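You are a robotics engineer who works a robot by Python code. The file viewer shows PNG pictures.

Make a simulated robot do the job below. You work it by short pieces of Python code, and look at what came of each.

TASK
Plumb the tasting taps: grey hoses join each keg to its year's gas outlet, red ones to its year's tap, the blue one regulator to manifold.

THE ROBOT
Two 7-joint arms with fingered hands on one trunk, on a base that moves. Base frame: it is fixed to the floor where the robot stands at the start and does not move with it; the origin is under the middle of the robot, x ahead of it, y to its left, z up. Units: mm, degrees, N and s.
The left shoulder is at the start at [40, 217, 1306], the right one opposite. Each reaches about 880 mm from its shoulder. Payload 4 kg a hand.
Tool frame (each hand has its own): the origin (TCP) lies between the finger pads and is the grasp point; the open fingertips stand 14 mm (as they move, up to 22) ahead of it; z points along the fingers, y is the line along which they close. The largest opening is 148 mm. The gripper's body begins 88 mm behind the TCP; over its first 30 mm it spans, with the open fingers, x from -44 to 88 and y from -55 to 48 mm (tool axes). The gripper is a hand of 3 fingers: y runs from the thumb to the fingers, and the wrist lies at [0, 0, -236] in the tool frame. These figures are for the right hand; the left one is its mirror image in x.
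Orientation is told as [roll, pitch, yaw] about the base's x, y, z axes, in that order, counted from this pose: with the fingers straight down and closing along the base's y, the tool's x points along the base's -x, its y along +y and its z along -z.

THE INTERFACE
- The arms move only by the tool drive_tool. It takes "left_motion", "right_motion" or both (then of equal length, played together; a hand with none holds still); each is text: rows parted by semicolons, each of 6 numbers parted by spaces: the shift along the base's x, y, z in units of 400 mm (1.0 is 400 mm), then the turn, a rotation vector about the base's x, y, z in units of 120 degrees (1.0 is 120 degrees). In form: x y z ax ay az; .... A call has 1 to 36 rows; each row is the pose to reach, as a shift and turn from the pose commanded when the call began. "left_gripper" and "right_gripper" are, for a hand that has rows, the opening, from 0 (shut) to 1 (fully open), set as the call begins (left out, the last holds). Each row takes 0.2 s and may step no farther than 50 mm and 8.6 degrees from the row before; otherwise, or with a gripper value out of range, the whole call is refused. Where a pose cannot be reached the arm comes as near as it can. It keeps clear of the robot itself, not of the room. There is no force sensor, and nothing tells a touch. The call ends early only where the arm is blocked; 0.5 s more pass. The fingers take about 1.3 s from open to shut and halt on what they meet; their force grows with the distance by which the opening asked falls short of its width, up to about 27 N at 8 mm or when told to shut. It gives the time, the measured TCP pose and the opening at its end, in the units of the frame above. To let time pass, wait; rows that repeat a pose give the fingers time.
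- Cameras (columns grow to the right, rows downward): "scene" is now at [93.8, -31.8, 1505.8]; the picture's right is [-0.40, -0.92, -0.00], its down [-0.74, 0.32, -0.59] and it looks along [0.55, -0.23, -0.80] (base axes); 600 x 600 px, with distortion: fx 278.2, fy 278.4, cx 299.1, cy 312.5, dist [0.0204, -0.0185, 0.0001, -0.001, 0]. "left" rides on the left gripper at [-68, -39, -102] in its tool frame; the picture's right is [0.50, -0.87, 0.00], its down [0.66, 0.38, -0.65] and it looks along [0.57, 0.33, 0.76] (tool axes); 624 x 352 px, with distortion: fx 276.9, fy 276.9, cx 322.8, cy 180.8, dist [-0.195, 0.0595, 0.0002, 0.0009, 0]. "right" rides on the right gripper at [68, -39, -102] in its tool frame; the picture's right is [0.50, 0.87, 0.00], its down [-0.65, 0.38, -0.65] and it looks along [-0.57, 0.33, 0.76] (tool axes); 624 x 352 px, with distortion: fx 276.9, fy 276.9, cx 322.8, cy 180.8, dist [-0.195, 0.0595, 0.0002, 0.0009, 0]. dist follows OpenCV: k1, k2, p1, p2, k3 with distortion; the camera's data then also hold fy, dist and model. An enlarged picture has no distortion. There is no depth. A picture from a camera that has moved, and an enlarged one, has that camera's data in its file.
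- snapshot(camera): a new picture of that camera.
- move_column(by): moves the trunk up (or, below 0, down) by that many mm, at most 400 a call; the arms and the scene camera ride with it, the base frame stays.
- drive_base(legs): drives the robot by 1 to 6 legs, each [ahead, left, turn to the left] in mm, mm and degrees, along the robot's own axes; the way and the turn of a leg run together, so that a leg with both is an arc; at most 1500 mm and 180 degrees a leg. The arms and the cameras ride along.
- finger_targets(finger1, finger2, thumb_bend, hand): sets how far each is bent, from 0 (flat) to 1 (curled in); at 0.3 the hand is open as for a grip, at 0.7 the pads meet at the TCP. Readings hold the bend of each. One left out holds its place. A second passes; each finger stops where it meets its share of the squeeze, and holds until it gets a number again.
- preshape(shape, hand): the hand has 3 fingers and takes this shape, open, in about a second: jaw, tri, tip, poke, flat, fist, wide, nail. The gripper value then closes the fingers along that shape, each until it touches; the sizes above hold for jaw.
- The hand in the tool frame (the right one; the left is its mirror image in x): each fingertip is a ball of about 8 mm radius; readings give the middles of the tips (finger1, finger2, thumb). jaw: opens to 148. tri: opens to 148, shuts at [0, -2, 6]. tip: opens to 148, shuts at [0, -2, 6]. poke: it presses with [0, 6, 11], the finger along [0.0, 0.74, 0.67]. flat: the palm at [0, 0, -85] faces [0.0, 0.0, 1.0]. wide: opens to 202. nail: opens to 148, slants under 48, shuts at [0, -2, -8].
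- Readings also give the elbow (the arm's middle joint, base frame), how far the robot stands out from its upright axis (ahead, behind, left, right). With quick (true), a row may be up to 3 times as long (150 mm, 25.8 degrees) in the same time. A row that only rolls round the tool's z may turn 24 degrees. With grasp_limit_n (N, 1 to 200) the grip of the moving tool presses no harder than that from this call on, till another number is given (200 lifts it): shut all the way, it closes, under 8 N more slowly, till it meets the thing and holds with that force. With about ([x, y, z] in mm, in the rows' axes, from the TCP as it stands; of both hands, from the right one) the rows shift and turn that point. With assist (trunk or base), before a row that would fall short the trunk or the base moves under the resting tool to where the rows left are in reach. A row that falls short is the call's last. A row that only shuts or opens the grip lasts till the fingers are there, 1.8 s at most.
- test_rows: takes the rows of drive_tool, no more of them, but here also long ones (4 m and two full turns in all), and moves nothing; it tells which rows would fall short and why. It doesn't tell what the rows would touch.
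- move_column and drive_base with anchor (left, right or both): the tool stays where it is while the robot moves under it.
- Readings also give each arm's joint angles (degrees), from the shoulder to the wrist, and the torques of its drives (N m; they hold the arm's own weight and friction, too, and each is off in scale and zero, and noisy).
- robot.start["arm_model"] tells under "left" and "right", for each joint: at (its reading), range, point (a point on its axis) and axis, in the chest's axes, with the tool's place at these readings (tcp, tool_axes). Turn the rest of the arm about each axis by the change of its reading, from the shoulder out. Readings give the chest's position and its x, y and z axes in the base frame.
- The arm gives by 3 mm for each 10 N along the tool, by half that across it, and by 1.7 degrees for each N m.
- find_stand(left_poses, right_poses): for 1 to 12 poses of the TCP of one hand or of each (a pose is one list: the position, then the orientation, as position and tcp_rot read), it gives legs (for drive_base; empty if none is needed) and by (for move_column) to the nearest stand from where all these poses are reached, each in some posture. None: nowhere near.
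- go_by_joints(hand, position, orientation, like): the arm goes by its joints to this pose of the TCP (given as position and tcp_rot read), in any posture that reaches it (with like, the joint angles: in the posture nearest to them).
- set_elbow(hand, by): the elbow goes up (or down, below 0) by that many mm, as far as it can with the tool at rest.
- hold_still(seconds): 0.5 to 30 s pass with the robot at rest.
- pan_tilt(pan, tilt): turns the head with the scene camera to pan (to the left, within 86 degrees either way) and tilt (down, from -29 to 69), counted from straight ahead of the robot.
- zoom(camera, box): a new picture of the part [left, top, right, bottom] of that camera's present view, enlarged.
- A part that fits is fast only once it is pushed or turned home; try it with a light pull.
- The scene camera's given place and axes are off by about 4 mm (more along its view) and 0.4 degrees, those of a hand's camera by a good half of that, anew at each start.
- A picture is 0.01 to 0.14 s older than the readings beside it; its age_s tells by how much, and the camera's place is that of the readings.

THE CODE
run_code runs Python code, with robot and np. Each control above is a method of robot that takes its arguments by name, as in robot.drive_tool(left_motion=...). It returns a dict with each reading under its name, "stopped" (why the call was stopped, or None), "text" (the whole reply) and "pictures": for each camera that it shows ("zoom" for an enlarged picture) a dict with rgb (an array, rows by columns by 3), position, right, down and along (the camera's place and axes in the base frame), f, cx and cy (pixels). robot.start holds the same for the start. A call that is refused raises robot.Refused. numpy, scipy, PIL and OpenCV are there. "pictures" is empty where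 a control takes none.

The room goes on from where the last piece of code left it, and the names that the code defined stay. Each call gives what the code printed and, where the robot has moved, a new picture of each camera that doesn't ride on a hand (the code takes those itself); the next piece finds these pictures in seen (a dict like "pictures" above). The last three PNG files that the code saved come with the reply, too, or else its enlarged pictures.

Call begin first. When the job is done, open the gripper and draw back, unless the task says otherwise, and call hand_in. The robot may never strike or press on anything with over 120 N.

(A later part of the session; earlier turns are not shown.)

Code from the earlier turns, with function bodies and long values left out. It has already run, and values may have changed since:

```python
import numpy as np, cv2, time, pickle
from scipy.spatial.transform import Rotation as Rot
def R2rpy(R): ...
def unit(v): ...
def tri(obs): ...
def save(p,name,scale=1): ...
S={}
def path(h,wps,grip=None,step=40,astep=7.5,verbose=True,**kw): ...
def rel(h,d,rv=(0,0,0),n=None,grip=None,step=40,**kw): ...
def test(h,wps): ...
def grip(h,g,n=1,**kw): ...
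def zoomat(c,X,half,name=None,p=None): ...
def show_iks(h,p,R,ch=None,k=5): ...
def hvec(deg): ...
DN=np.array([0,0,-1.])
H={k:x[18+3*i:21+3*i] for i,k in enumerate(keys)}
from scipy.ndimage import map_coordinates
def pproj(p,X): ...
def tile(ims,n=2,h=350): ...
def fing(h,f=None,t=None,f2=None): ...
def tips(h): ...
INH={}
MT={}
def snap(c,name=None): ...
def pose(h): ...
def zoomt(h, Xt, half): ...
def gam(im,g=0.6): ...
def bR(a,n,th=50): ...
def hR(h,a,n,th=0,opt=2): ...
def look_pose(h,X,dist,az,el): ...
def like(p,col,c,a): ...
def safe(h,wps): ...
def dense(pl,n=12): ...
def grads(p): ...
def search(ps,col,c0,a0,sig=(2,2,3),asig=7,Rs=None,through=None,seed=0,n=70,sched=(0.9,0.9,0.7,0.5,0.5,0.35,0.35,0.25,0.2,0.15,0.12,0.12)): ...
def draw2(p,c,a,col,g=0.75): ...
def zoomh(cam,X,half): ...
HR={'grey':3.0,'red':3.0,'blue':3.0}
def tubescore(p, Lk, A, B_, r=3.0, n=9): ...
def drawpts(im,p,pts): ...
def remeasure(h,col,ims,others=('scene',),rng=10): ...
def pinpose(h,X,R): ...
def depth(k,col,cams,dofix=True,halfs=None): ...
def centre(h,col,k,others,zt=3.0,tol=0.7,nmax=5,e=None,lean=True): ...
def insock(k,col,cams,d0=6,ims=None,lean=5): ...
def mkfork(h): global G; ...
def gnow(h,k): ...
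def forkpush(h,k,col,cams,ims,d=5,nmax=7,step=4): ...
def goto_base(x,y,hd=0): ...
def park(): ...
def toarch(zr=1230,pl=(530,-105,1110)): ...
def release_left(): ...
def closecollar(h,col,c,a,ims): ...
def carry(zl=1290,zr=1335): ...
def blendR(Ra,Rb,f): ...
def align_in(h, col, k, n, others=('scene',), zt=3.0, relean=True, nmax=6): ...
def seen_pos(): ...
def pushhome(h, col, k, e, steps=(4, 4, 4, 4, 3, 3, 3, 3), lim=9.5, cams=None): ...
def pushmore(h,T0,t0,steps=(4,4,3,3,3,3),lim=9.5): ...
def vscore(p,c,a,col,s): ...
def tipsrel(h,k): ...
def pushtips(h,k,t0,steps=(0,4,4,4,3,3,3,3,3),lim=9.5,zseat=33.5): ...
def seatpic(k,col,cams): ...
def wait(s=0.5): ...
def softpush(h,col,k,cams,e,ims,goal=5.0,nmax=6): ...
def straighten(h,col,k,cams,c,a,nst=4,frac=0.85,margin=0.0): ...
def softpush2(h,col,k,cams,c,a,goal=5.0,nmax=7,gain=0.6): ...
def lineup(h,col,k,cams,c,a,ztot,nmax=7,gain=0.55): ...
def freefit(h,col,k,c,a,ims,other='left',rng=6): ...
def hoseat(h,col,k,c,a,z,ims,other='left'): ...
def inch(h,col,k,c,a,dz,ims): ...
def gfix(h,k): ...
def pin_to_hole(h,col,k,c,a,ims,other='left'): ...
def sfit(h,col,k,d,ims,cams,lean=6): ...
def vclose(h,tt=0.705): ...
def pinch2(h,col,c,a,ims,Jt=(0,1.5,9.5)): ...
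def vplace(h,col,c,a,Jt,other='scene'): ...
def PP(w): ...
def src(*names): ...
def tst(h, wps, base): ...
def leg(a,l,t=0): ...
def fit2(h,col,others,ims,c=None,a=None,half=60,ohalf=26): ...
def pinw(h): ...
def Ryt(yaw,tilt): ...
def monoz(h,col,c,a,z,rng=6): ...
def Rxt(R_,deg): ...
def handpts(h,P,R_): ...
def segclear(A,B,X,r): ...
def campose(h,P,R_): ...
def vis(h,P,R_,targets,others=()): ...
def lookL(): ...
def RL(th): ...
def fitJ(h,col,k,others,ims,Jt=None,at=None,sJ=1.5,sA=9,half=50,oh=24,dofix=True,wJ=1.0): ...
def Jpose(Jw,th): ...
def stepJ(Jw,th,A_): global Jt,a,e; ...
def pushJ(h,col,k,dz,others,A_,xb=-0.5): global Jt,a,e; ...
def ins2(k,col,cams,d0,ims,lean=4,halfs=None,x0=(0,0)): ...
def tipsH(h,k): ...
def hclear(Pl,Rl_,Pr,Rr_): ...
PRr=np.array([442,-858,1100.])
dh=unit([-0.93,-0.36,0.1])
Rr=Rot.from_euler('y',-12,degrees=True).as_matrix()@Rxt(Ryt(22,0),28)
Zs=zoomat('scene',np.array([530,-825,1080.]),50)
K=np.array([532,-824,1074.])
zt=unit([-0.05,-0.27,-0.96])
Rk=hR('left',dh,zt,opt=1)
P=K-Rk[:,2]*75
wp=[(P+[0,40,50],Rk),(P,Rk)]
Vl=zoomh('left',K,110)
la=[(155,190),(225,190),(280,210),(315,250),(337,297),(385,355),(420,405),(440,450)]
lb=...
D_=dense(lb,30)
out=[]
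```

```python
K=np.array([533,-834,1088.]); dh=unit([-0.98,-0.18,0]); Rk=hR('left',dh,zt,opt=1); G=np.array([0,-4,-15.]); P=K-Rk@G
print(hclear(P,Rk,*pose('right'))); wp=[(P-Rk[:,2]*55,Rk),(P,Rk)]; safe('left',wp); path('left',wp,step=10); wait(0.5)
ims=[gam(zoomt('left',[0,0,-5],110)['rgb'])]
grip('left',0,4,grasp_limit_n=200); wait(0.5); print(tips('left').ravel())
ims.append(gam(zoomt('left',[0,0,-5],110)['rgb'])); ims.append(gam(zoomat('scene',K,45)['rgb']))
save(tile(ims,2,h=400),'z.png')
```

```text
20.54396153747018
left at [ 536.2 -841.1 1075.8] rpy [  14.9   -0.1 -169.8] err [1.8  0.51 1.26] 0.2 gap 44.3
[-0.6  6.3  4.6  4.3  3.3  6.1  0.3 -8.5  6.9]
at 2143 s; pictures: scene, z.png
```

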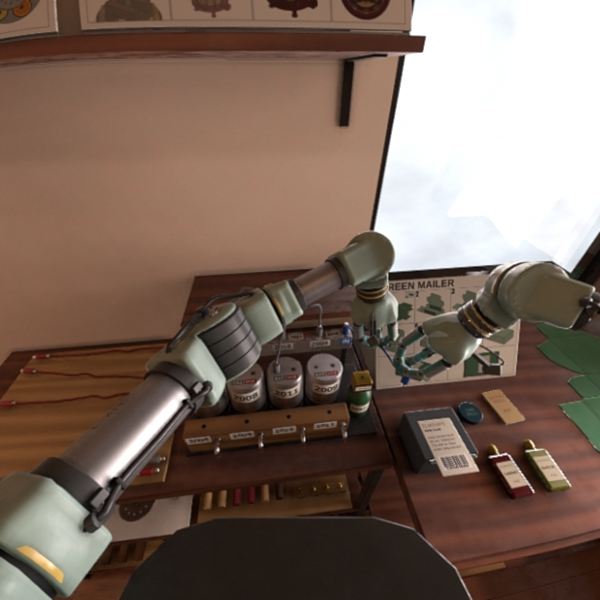

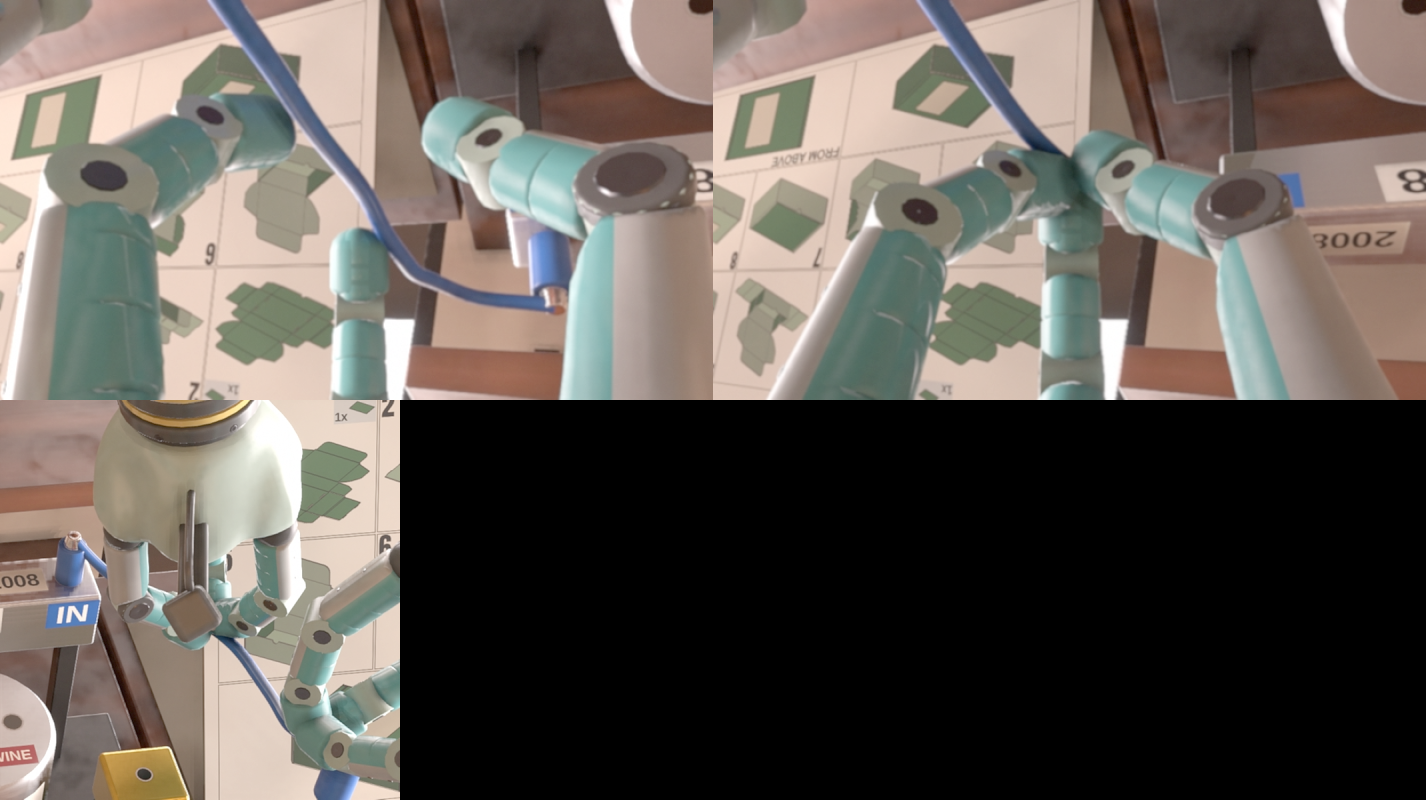

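```python
grip('left',0.3,3); wait(1); V2=zoomt('left',[0,0,15],110)
def hosemask(p,col='blue'):
    im=p['rgb'].astype(float); return (im[...,2]-im[...,0])/(im.sum(2)+30)*(im[...,2]>im[...,1]+8)
def scoreX(ps,X):
    s=1
    for p,M in ps:
        q=pproj(p,X); s=s*np.clip(map_coordinates(M,[q[:,1],q[:,0]],order=1,cval=0),0,0.2)
    return s
from scipy.ndimage import gaussian_filter
ps=[(p,gaussian_filter(hosemask(p),2.5)) for p in (Vl,V2,Zs)]
for x in (560,545,530,515,500,485):
    Y,Z_=np.meshgrid(np.arange(-870,-800,0.7),np.arange(1030,1110,0.7)); X=np.c_[np.full(Y.size,x),Y.ravel(),Z_.ravel()]; s=scoreX(ps,X); print(X[s.argmax()].round(1),s.max()*1000)
save(gam(V2['rgb']),'z.png')
```

```text
[ 560. -842. 1072.] 5.725757470654015
[ 545.  -836.4 1084.6] 5.3067837144005034
[ 530.  -843.4 1072.7] 3.854127635222383
[ 515.  -851.1 1065.7] 4.810167751103314
[ 500.  -853.2 1064.3] 4.974248733881707
[ 485.  -845.5 1080.4] 5.641167121964771
at 2145 s; pictures: scene, z.png
```

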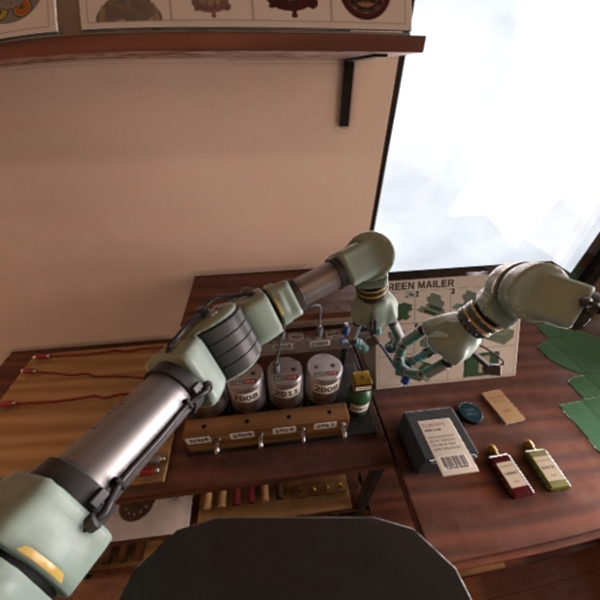

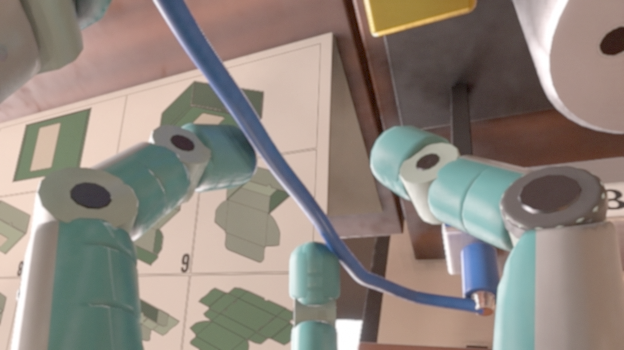

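```python
grip('left',0.38,2); P0,_=pose('left'); P=P0+[4,-9,0]+Rk[:,2]*28; print(hclear(P,Rk,*pose('right')),hclear(P0+[4,-9,0],Rk,*pose('right')))
wp=[(P0+[4,-9,0],Rk),(P,Rk)]; safe('left',wp); path('left',wp,step=6); wait(0.5)
ims=[gam(zoomt('left',[0,0,-5],110)['rgb'])]
grip('left',0,4); wait(0.5); print(tips('left').ravel())
ims.append(gam(zoomt('left',[0,0,-5],110)['rgb'])); ims.append(gam(zoomat('scene',K,45)['rgb']))
save(tile(ims,2,h=400),'z.png')
```

```text
6.460401548484342 16.97764802886418
left at [ 540.3 -859.4 1046.9] rpy [  14.9   -0.1 -169.8] err [-1.31 -2.09 -1.65] 0.2 gap 55.8
[-5.2  4.   6.7  5.   5.   6.3 -0.2 -4.3  6.3]
at 2152 s; pictures: scene, z.png
```

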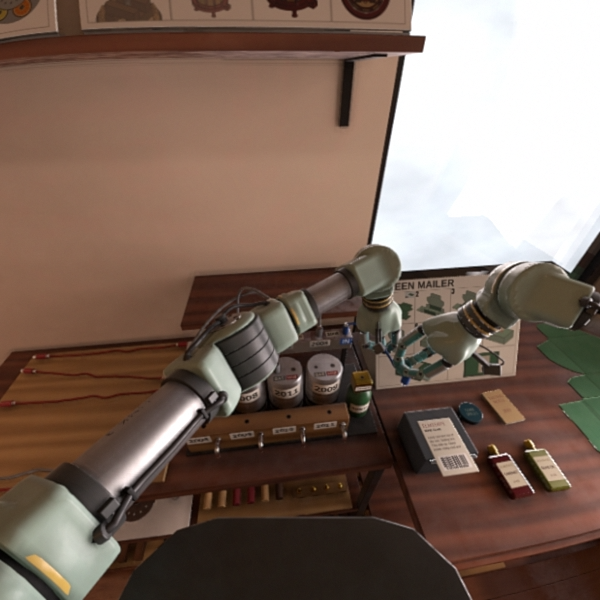

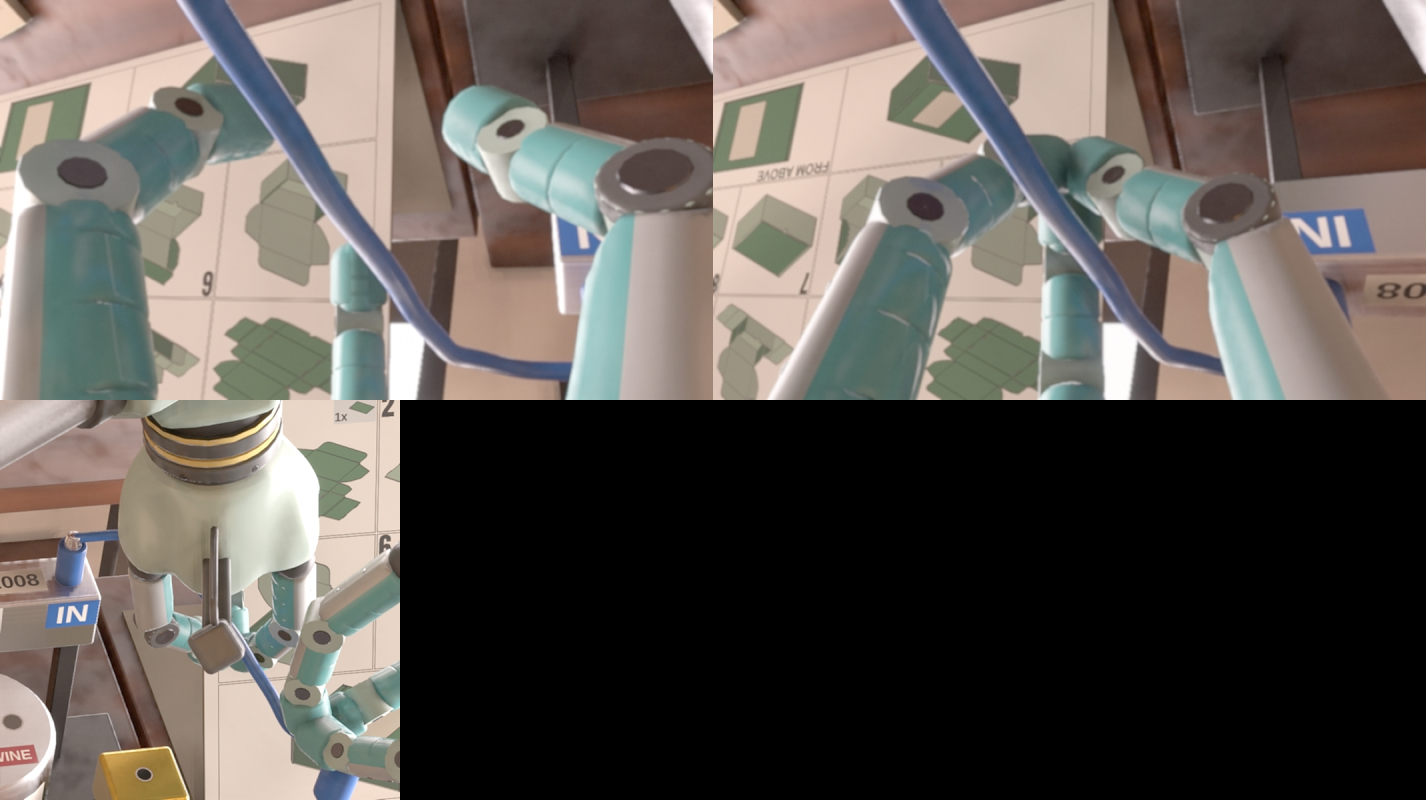

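```python
rel('left',[-3,5,42],n=6); wait(0.5)
Pr,Rr_=pose('right'); wp=[(Pr+[12,-8,-25],Rr_)]; print(hclear(*pose('left'),*wp[0])); path('right',wp,step=6)
grip('right',0.25,3); wait(0.5); rel('right',-Rr_[:,2]*60+[-10,-10,0],n=8); wait(1)
P0,_=pose('left'); wp=[(np.array([530,-848,1150.]),Rk)]; safe('left',wp); path('left',wp,step=6); wait(6)
save(tile([gam(zoomat('scene',np.array([520,-850,1090.]),55)['rgb']),gam(snap('left')['rgb']),gam(snap('right')['rgb'])],3,h=400),'z.png')
```

```text
16.463978595987044
right at [ 454.7 -865.3 1075.2] rpy [ 21.8 -21.5  20.8] err [ 1.2 -1.9  0.5] 0.0 gap 0.1
left at [ 530.5 -847.2 1150.7] rpy [  14.9    0.  -169.5] err [0.5 0.8 0.7] 0.1 gap 0.2
at 2170 s; pictures: scene, z.png
```

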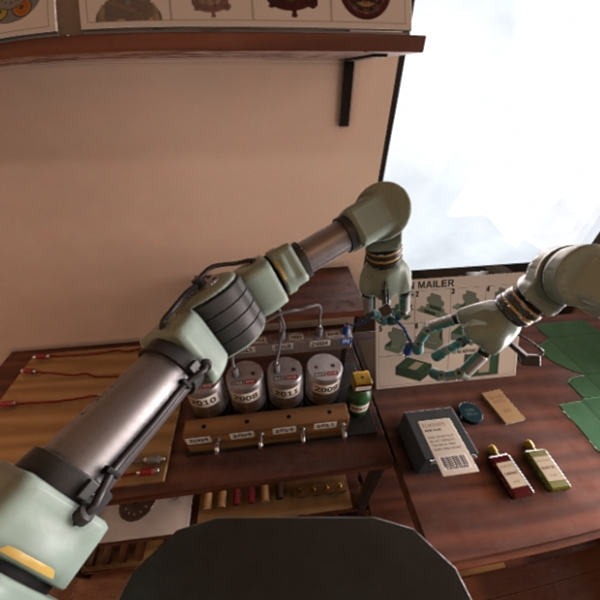

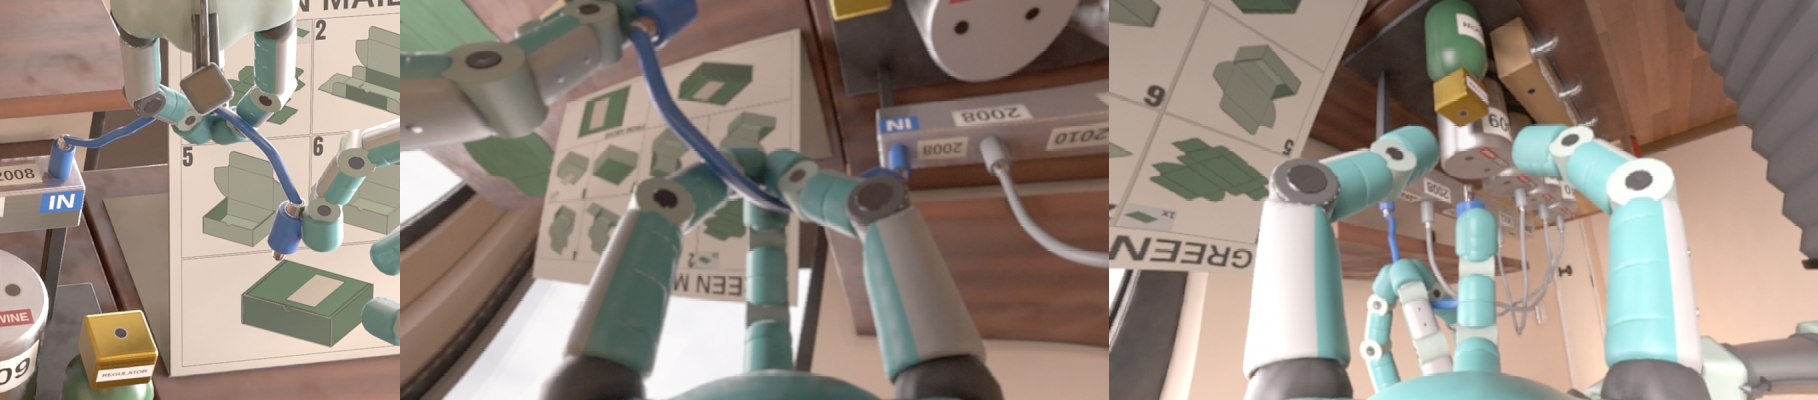

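```python
Pr,Rr_=pose('right'); X=np.array([475,-850,1115.])
P,R_=look_pose('right',X+[0,0,-15],290,70,25); print(P,R2rpy(R_))
wp=[(Pr+[-15,-45,0],Rr_),(P,R_)]; safe('right',wp); path('right',wp,step=12,grip=0.5); wait(5)
Zs=zoomat('scene',X,35); Vr=zoomh('right',X,70); save(tile([gam(Zs['rgb']),gam(Vr['rgb'])],2,h=600),'z.png')
```

```text
[ 423.83 -990.6  1161.95] [ 12.67 -20.8   37.67]
right at [ 422.3 -990.2 1163.4] rpy [ 12.9 -20.8  37.6] err [-1.53  0.4   1.45] 0.2 gap 72.7
at 2177 s; pictures: scene, z.png
```

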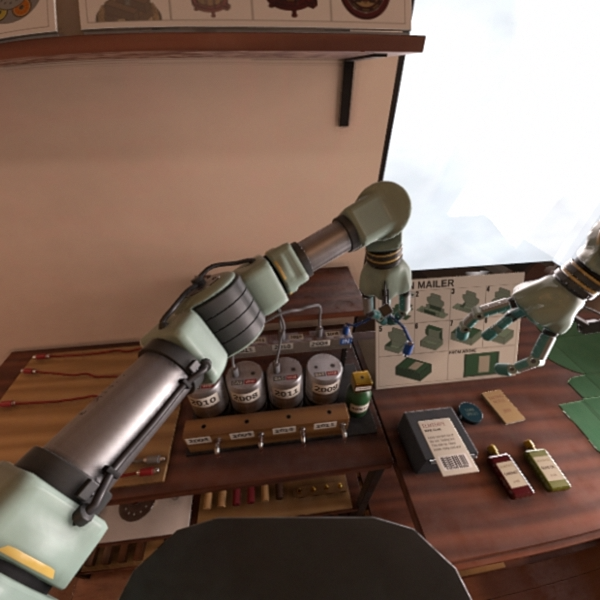

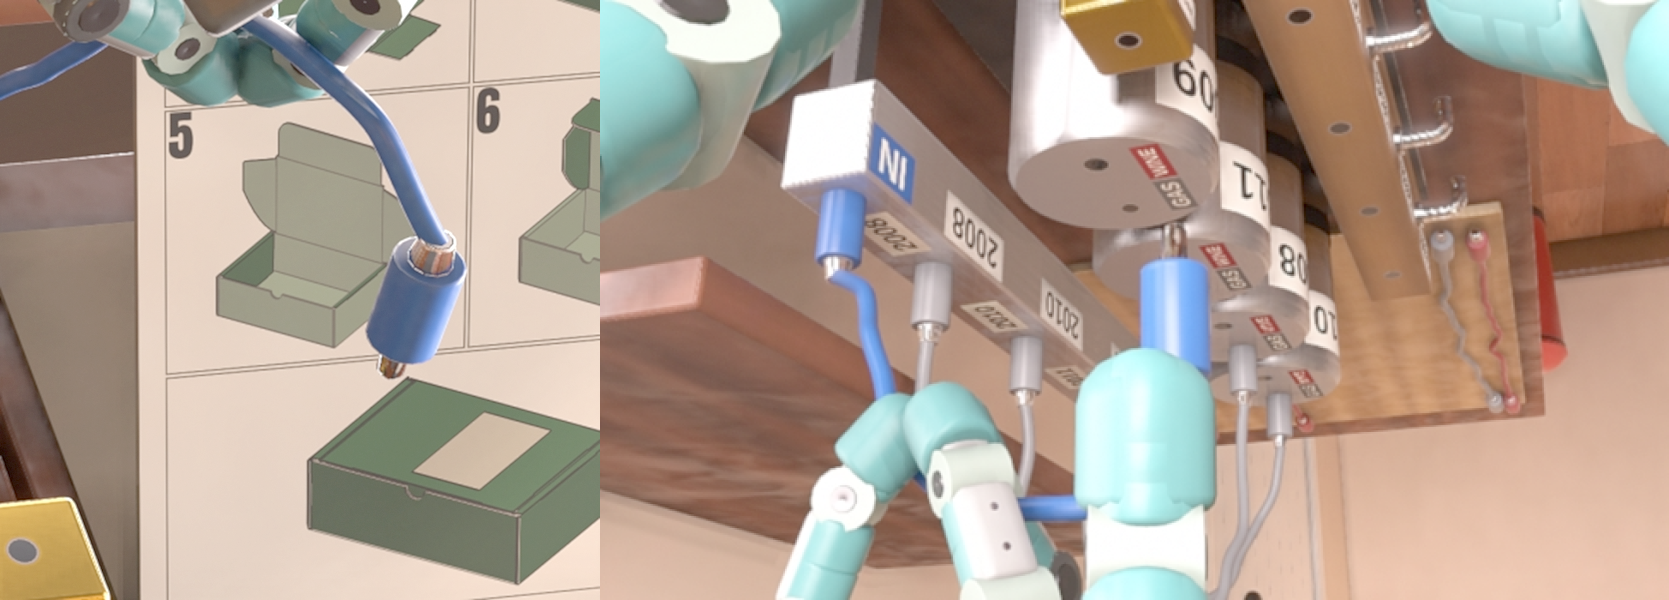

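```python
c,res=tri([(Zs,(417,303)),(Vr,((1175-600)*350/600,315*350/600))]); print(c,res)
P,R_=look_pose('right',c+[0,0,70],290,72,18); safe('right',[(P,R_)]); path('right',[(P,R_)],step=12); wait(2)
Zs=zoomat('scene',c+[20,0,25],35); Vr=zoomh('right',c+[20,0,25],62)
c,a,sc=search([Zs,Vr],'blue',c,DN,sig=(3,3,3),asig=8); print(c,a,sc)
def trace2(ps,col,J,d0,L=45,seg=9.,r=None,span=70):
    r=r or HR[col]; Lks=[like(p,col,c,a)[0] for p in ps]; beams=[(0,[np.array(J)],unit(d0))]; n=int(L/seg)
    for i in range(n):
        new=[]; sp=span if i==0 else 35
        for s0,pp,d in beams:
            e1=unit(np.cross(d,[0.3,0.9,0.2])); e2=np.cross(d,e1); g=np.radians(np.arange(-sp,sp+1,5.)); U,W=[x.ravel() for x in np.meshgrid(g,g)]
            D=d+np.tan(U)[:,None]*e1+np.tan(W)[:,None]*e2; D/=np.linalg.norm(D,axis=1,keepdims=True)
            A=np.tile(pp[-1],(len(D),1)); B_=A+seg*D
            sc=sum(tubescore(p,Lk,A,B_,r) for p,Lk in zip(ps,Lks))-(0.35 if i else 0.02)*(U*U+W*W)
            for j in np.argsort(-sc)[:8]: new.append((s0+sc[j],pp+[B_[j]],D[j]))
        new.sort(key=lambda x:-x[0]); beams=new[:12]
    return np.array(beams[0][1]),beams[0][0]/n
J=c-20.7*a; pts,s=trace2([Zs,Vr],'blue',J,[0.5,0,0.8],54); print(J,(pts-J).round(1),s)
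save(tile([drawpts(draw2(p,c,a,'blue'),p,pts) for p in (Zs,Vr)],2,h=450),'z.png')
```

```text
[ 459.33 -868.15 1128.64] [0.29 0.29]
right at [  412.7 -1016.7  1240.8] rpy [ 16.2 -26.6  38.4] err [ 1.59 -0.14 -1.09] 0.6 gap 72.7
[ 460.62 -867.99 1128.91] [-0.05  0.01 -1.  ] [38.2, 31.8]
[ 461.57 -868.28 1149.59] [[ 0.   0.   0. ]
 [ 5.9  5.3  4.3]
 [11.8  7.8 10.6]
 [18.4  9.4 16.5]
 [26.5 12.7 18.6]
 [35.  15.6 18.4]
 [43.6 17.9 17.2]] 1.936757939405024
at 2181 s; pictures: scene, z.png
```

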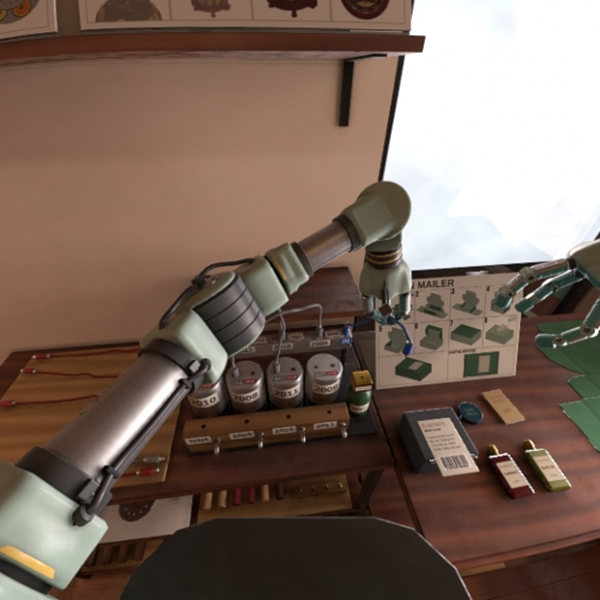

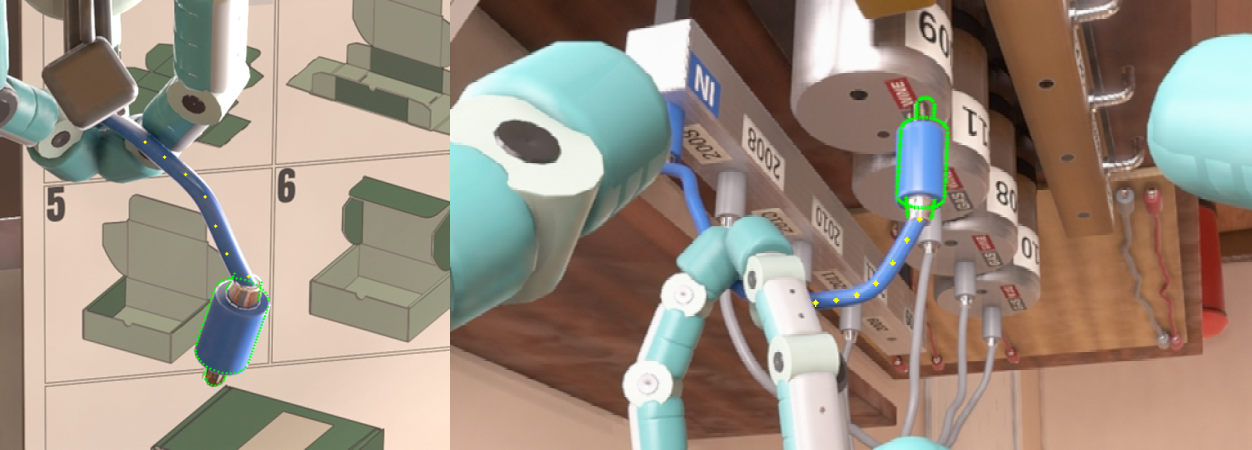

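```python
dh=unit(pts[0]-pts[3]); g=J-dh*13; G=np.array([0,-3.5,4.5]); Pl,Rl_=pose('left')
for zt in ([-0.45,0.89,0],[-0.2,0.93,-0.3],[0.0,0.87,-0.49]):
  for opt in (2,1):
    R_=hR('right',dh,unit(zt),opt=opt); P=g-R_@G; Ri=hR('right',DN,unit([0.15,1,0]),opt=opt); Pi=H['REG']+[0,0,58]-Ri@G
    print(zt,opt,'clear',round(hclear(Pl,Rl_,P,R_)),'cam',(P+R_@MT['right'][0]).round(),test('right',[(P-R_[:,2]*70,R_),(P,R_),(Pi+[0,-30,40],Ri),(Pi,Ri),(Pi-[0,0,20],Ri)])[:170].replace('\n',' '))
print(S['right_joint angles'])
for az in (60,90,110): print(az); show_iks('right',H['REG']+[0,0,58],hR('right',DN,hvec(az),opt=2))
```

```text
[-0.45, 0.89, 0] 2 clear -14 cam [ 546. -944. 1228.] right hand would fall short: row 1, 2, 3, 4, 5 (row 1: joint 5 at its end (1 is at the shoulder); short by 136.0 mm and 156.0 degrees; another posture of the arm reaches 
[-0.45, 0.89, 0] 1 clear -13 cam [ 492. -972. 1088.] right hand would fall short: row 1, 2, 3 (row 1: joint 5 at its end (1 is at the shoulder); short by 130.0 mm and 61.0 degrees; another posture of the arm reaches the las
[-0.2, 0.93, -0.3] 2 clear -17 cam [ 515. -935. 1258.] right hand would fall short: row 1, 2, 3, 4, 5 (row 1: joint 5 at its end (1 is at the shoulder); short by 111.0 mm and 154.0 degrees; another posture of the arm reaches 
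[-0.2, 0.93, -0.3] 1 clear -10 cam [ 470. -990. 1122.] right hand would fall short: row 1, 2, 3 (row 1: joint 5 at its end (1 is at the shoulder); short by 99.0 mm and 37.0 degrees; another posture of the arm reaches the last
[0.0, 0.87, -0.49] 2 clear -17 cam [ 493. -920. 1274.] right hand would fall short: row 1, 2, 3, 4, 5 (row 1: joint 5, 7 at its end (1 is at the shoulder); short by 30.0 mm and 49.0 degrees; another posture of the arm reaches
[0.0, 0.87, -0.49] 1 clear -6 cam [ 449. -992. 1146.] right hand would fall short: row 1 (row 1: joint 5 at its end (1 is at the shoulder); short by 57.0 mm and 16.0 degrees; another posture of the arm reaches the last pose;
[97.2, 72.1, -74.2, 92.3, 157.4, -115.6, -74.2]
60
   [ 59.  59. -94.  95.  13.  43. 117.] margin 49 elbow [  165. -1123.  1200.]
   [ 14.  20.   6.  95. 127. -87.  47.] margin 37 elbow [ 115. -944.  987.]
   [  71.   57. -112.   95. -129.  -48.  -50.] margin 35 elbow [  187. -1121.  1230.]
90
   [ 63.  43. -91.  61. -32.  95. 125.] margin 47 elbow [  247. -1064.  1184.]
   [  75.   41. -116.   61. -136.  -96.   -8.] margin 28 elbow [  270. -1060.  1222.]
   [  36.   24.  -10.   61.  161. -126.   50.] margin 3 elbow [ 224. -975. 1059.]
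110
at 2181 s; pictures: scene
```

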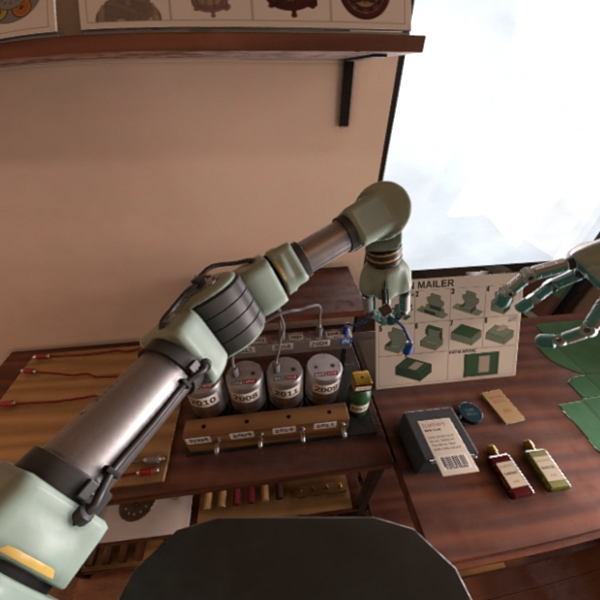

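```python
G=np.array([0,-2,-3.]); Rk2=hR('left',unit([-0.98,-0.18,0]),unit([0.12,-0.68,-0.72]),opt=1); l=(np.array([570,-843,1135.])-Rk2@G,Rk2)
safe('left',[l]); path('left',[l],step=5,astep=2.5); wait(6)
X=np.array([505,-860,1065.])
P,R_=look_pose('right',X+[0,0,60],300,70,22); safe('right',[(P,R_)]); path('right',[(P,R_)],step=12); wait(2)
Zs=zoomat('scene',X,45); Vr=zoomh('right',X,80); save(tile([gam(Zs['rgb']),gam(Vr['rgb'])],2,h=600),'z.png')
```

```text
left at [ 569.4 -847.1 1133.7] rpy [  44.1    0.3 -169.5] err [-1.24 -0.64 -0.52] 0.4 gap 0.2
right at [  449.  -1012.9  1183.9] rpy [ 14.6 -23.2  37.1] err [-0.62 -0.74  1.12] 0.3 gap 72.7
at 2194 s; pictures: scene, z.png
```

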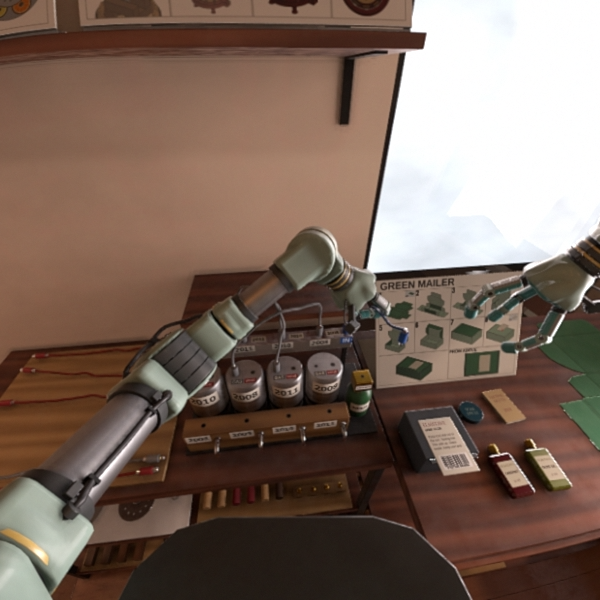

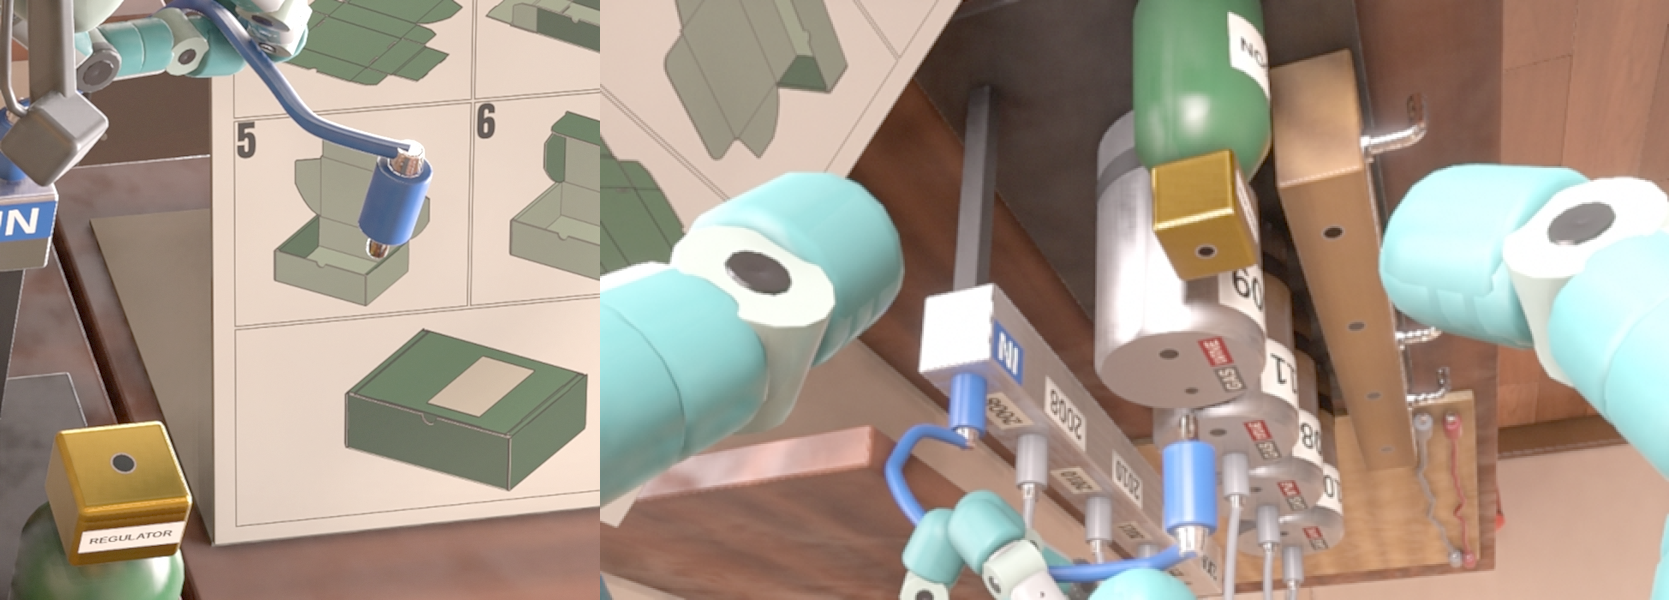

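```python
c,res=tri([(Zs,(396,203)),(Vr,((1190-600)*350/600,483*350/600))]); print(c,res)
Zs=zoomat('scene',c+[10,10,20],28); Vr=zoomh('right',c+[10,10,20],45)
c,a,sc=search([Zs,Vr],'blue',c,DN,sig=(3,3,3),asig=6); print(c,a,sc)
J=c-20.7*a; pts,s=trace2([Zs,Vr],'blue',J,[0.6,0.7,0.2],45,span=50); print(J,(pts-J).round(1),s)
save(tile([drawpts(draw2(p,c,a,'blue'),p,pts) for p in (Zs,Vr)],2,h=400),'z.png')
grip('right',0.25,2); Pl,Rl_=pose('left'); u=pts[2]-pts[0]; az=np.degrees(np.arctan2(u[1],u[0])); print('az',az); G=np.array([0,-1.5,3.])
for th in (90,80,72):
    R_=bR(DN,hvec(az),th); P=J-R_@G; print(th,round(hclear(Pl,Rl_,P,R_)),round(hclear(Pl,Rl_,P-R_[:,2]*40,R_)),test('right',[(P-R_[:,2]*60,R_),(P,R_)])[:120].replace('\n',' '))
```

```text
[ 485.04 -867.94 1130.59] [0.64 0.64]
[ 485.3  -866.91 1132.54] [-0.01  0.01 -1.  ] [33.9, 52.1]
[ 485.46 -867.05 1153.24] [[ 0.   0.   0. ]
 [ 3.7  7.5 -3.4]
 [ 9.8 14.  -4.5]
 [16.  20.5 -5.6]
 [24.4 23.3 -7.1]
 [33.2 24.8 -7.5]] 1.6429167719622253
az 54.90851422453711
90 4 13 every row is in reach right fingertips at the last pose, as now bent (base frame): [[476.0, -844.0, 1151.0], [510.0, -86
80 8 21 every row is in reach right fingertips at the last pose, as now bent (base frame): [[476.0, -844.0, 1154.0], [510.0, -86
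72 10 27 every row is in reach right fingertips at the last pose, as now bent (base frame): [[476.0, -844.0, 1156.0], [510.0, -86
at 2196 s; pictures: scene, z.png
```

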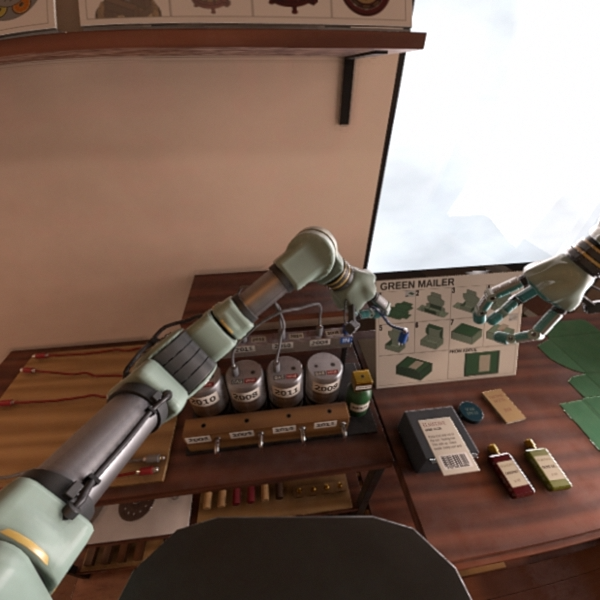

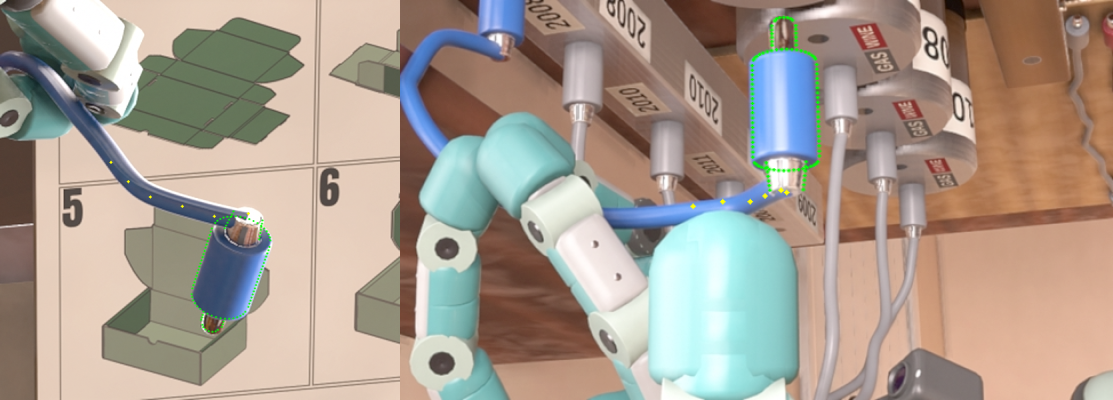

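```python
G=np.array([0,-1.5,4.5]); best=[]
for da in (-10,0,10,20):
  for th in (86,80):
    for rl in (0,8):
        n=hvec(az+da); dd=unit(DN+np.cross(DN,n)*np.tan(np.radians(rl))); R_=bR(dd,n,th); P=J-R_@G; best.append((round(hclear(Pl,Rl_,P,R_)),da,th,rl))
print(sorted(best)[::-1][:8])
Rg=bR(DN,hvec(az+8),82); P=J-Rg@G; wp=[(P+[-25,-60,45],Rg),(P+[-8,-16,32],Rg)]; safe('right',wp+[(P,Rg)]); path('right',wp,step=12); wait(1)
h='right'; c,im,(P,R_)=monoz(h,'blue',c,DN,1132.5); save(tile([im,gam(zoomat('scene',J,40)['rgb'])],2),'z.png')
```

```text
[(14, -10, 80, 0), (13, -10, 80, 8), (12, -10, 86, 0), (11, -10, 86, 8), (8, 0, 80, 0), (7, 0, 80, 8), (6, 0, 86, 0), (5, 0, 86, 8)]
right at [ 479.7 -883.9 1189. ] rpy [  7.8  -0.2 -27.2] err [ 1.85 -1.62 -0.9 ] 0.3 gap 36.5
mono [ 486.49 -867.74 1133.64] atz [ 487.19 -867.49 1132.5 ] [52.9] J tool [-0.05 13.19 39.26]
at 2200 s; pictures: scene, z.png
```

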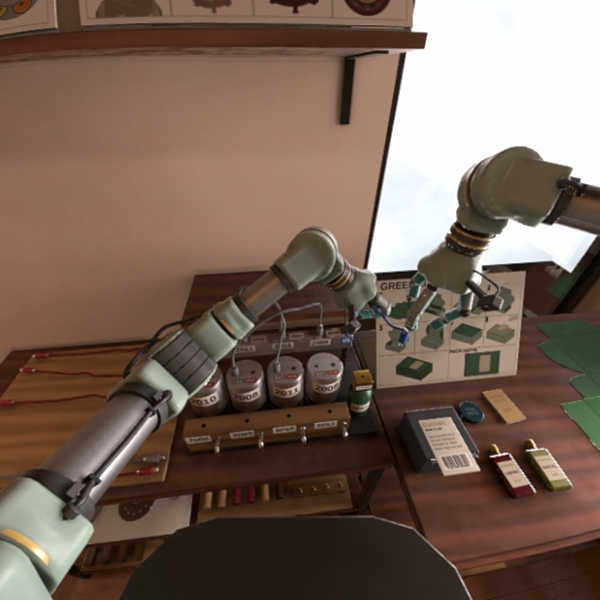

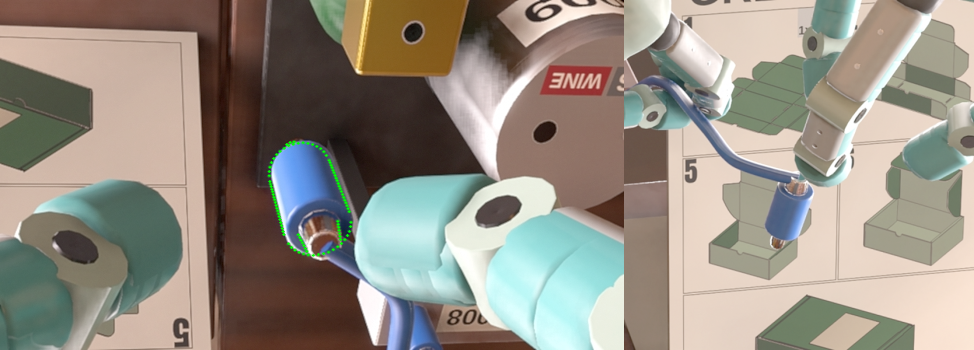

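```python
J=np.array([486.8,-867.4,1153.4]); Rg=bR(DN,hvec(az-6),82); P=J-Rg@G
path('right',[(P+[-3,-6,18],Rg),(P,Rg)],step=6,astep=3); wait(1.5)
for i in range(2):
    c,im,(P,R_)=monoz(h,'blue',c,DN,1132.7); e=R_.T@(c+[0,0,20.7]-P)-G
    if np.linalg.norm(e)<1.3: break
    rel(h,R_@e*0.9,n=3); wait(1.5)
ims=[im]
fing(h,0.665,0.665); fing(h,0.695,None); print(tips(h).ravel()); fing(h,None,0.705); wait(0.5); print(tips(h).ravel())
INH['right']=(np.array([0,-2,25.5]),unit([0,-0.03,1]))
c,a=fit2('right','blue',['scene'],ims,half=50); ims.append(gam(zoomat('scene',J,25)['rgb']))
save(tile(ims,2),'z.png')
```

```text
right at [ 487.9 -864.9 1159. ] rpy [  7.9   0.3 -41.2] err [0.54 1.85 0.94] 0.3 gap 36.5
mono [ 486.23 -867.89 1134.03] atz [ 487.16 -867.97 1132.7 ] [46.5] J tool [-1.15 -3.82  5.77]
mono [ 486.22 -867.99 1133.71] atz [ 486.95 -868.04 1132.7 ] [47.5] J tool [-1.03 -1.24  4.35]
[ 10.2   4.6   6.  -10.1   4.9   7.1  -0.6 -15.4   5.9]
[ 10.2   6.7   7.4  -9.7   6.3   6.7  -0.2 -10.2   6.7]
right plug [ 487.69 -862.86 1129.48] [ 0.29 -0.09 -0.95] [20, 27] tool (array([ 1.75, -0.19, 28.65]), array([-0.28, -0.01,  0.96])) J tool [ 7.5  -0.04  8.76]
at 2210 s; pictures: scene, z.png
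```

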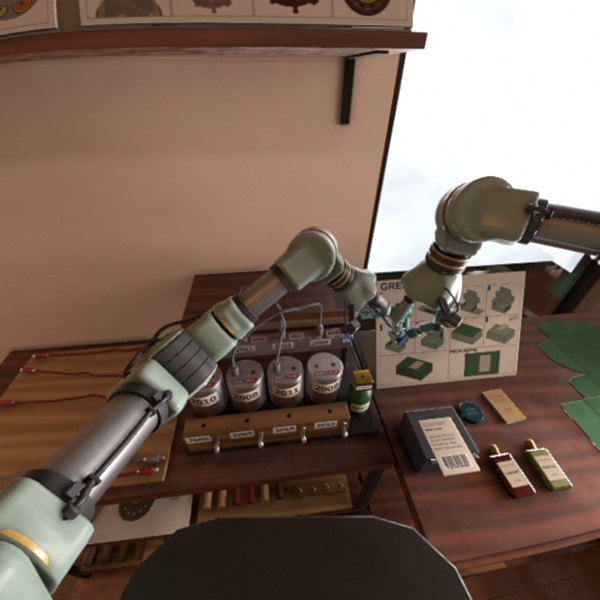

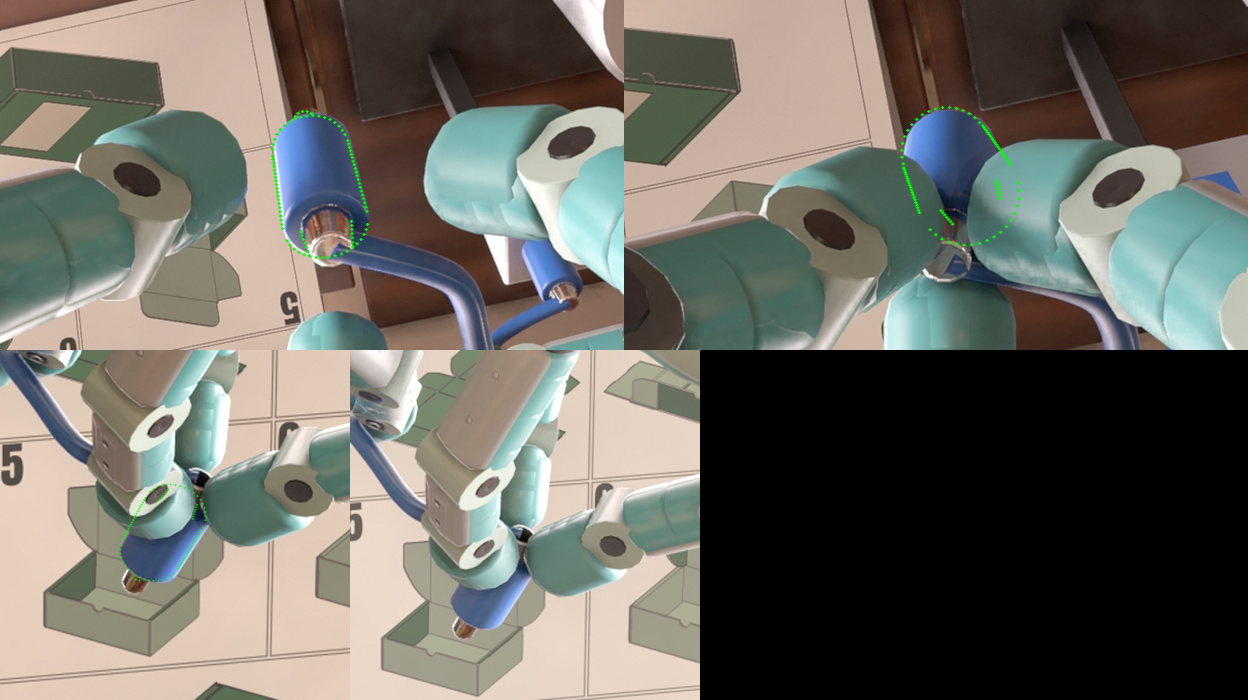

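```python
fing('left',0.68,0.42); wait(1); Pl,Rl_=pose('left'); Pr,Rr_=pose('right')
wp=[(Pl+[10,10,25],Rl_),(Pl+[18,35,65],Rl_),(Pl+[0,130,130],Rl_)]; print([round(hclear(*w,Pr,Rr_)) for w in wp]); safe('left',wp)
path('left',wp[:2],step=6); wait(0.5); ims=[gam(snap('left')['rgb']),gam(zoomat('scene',np.array([550,-840,1130.]),50)['rgb'])]; print(tips('right').ravel())
save(tile(ims,2,h=400),'z.png')
```

```text
[24, 53, 116]
left at [ 587.8 -811.6 1199.7] rpy [  44.1    0.3 -169.5] err [0.4 0.6 1.2] 0.0 gap 51.1
[ 9.9  6.4  6.  -9.7  6.3  6.7  0.7 -8.3  6.4]
at 2216 s; pictures: scene, z.png
```

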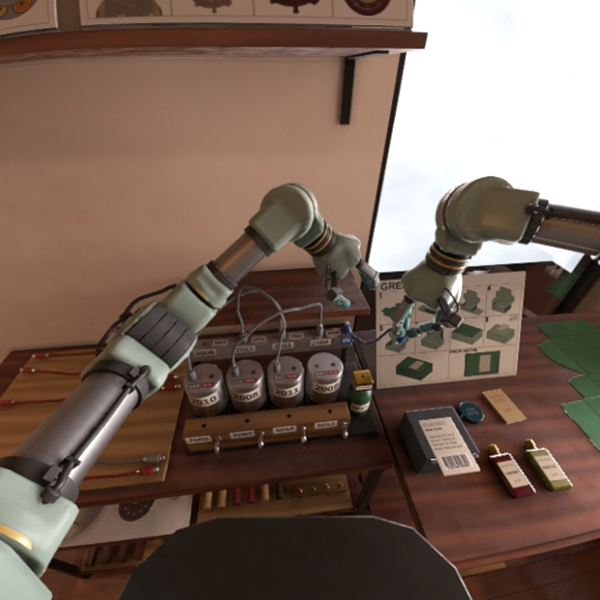

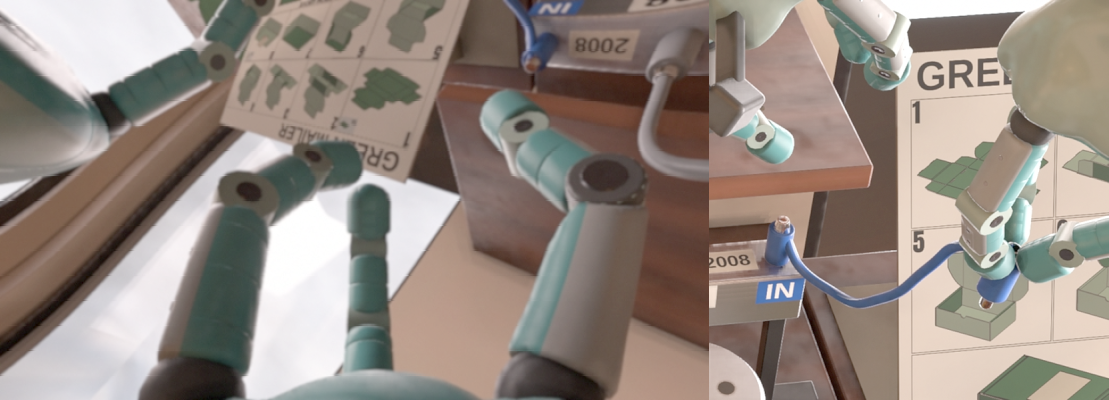

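```python
fing('right',None,0.72); print(tips('right').ravel())
k='REG'; P,R_=look_pose('left',H[k]+[0,0,18],350,-58,20); print(P,R2rpy(R_))
wp=[(np.array([520,-700,1275.]),pose('left')[1]),(P+[0,0,130],R_),(P,R_)]; safe('left',wp); path('left',wp,step=20,grip=0.7)
INH['right']=(np.array([0,0.5,27.]),unit([0,0,1])); Rr=bR(DN,hvec(38),88)
wp=[pinpose('right',H[k]+[0,-20,60],Rr),pinpose('right',H[k]+[0,0,18],Rr)]; safe('right',wp); path('right',wp,step=8,astep=3); wait(1)
ims=[]; e,a=fitJ('right','blue',k,['left','scene'],ims,sJ=2.5,sA=12); save(tile(ims,3),'z.png')
```

```text
[ 8.7  3.7  6.  -9.2  7.6  5.6  0.  -4.9  5. ]
[ 383.42 -626.8  1087.51] [ 15.62  25.   155.48]
left at [ 383.5 -628.  1088.1] rpy [ 15.8  24.7 156. ] err [ 0.08 -1.2   0.59] 0.6 gap 99.8
right at [ 493.6 -807.4 1067.6] rpy [  2.   -0.3 -51.8] err [ 0.26 -0.4  -1.87] 0.4 gap 0.0
pin [ 0.5 -6.5 18.9] lean [ 4.2 -9.7] J [-2.8  1.  63.1] Jt [3.5 1.2 5. ] at [-0.17 -0.08  0.98] [13, 30, 16] tq 18.12 [ 8.7  3.7  6.  -9.2  7.6  5.6  0.  -4.9  5. ]
at 2228 s; pictures: scene, z.png
```

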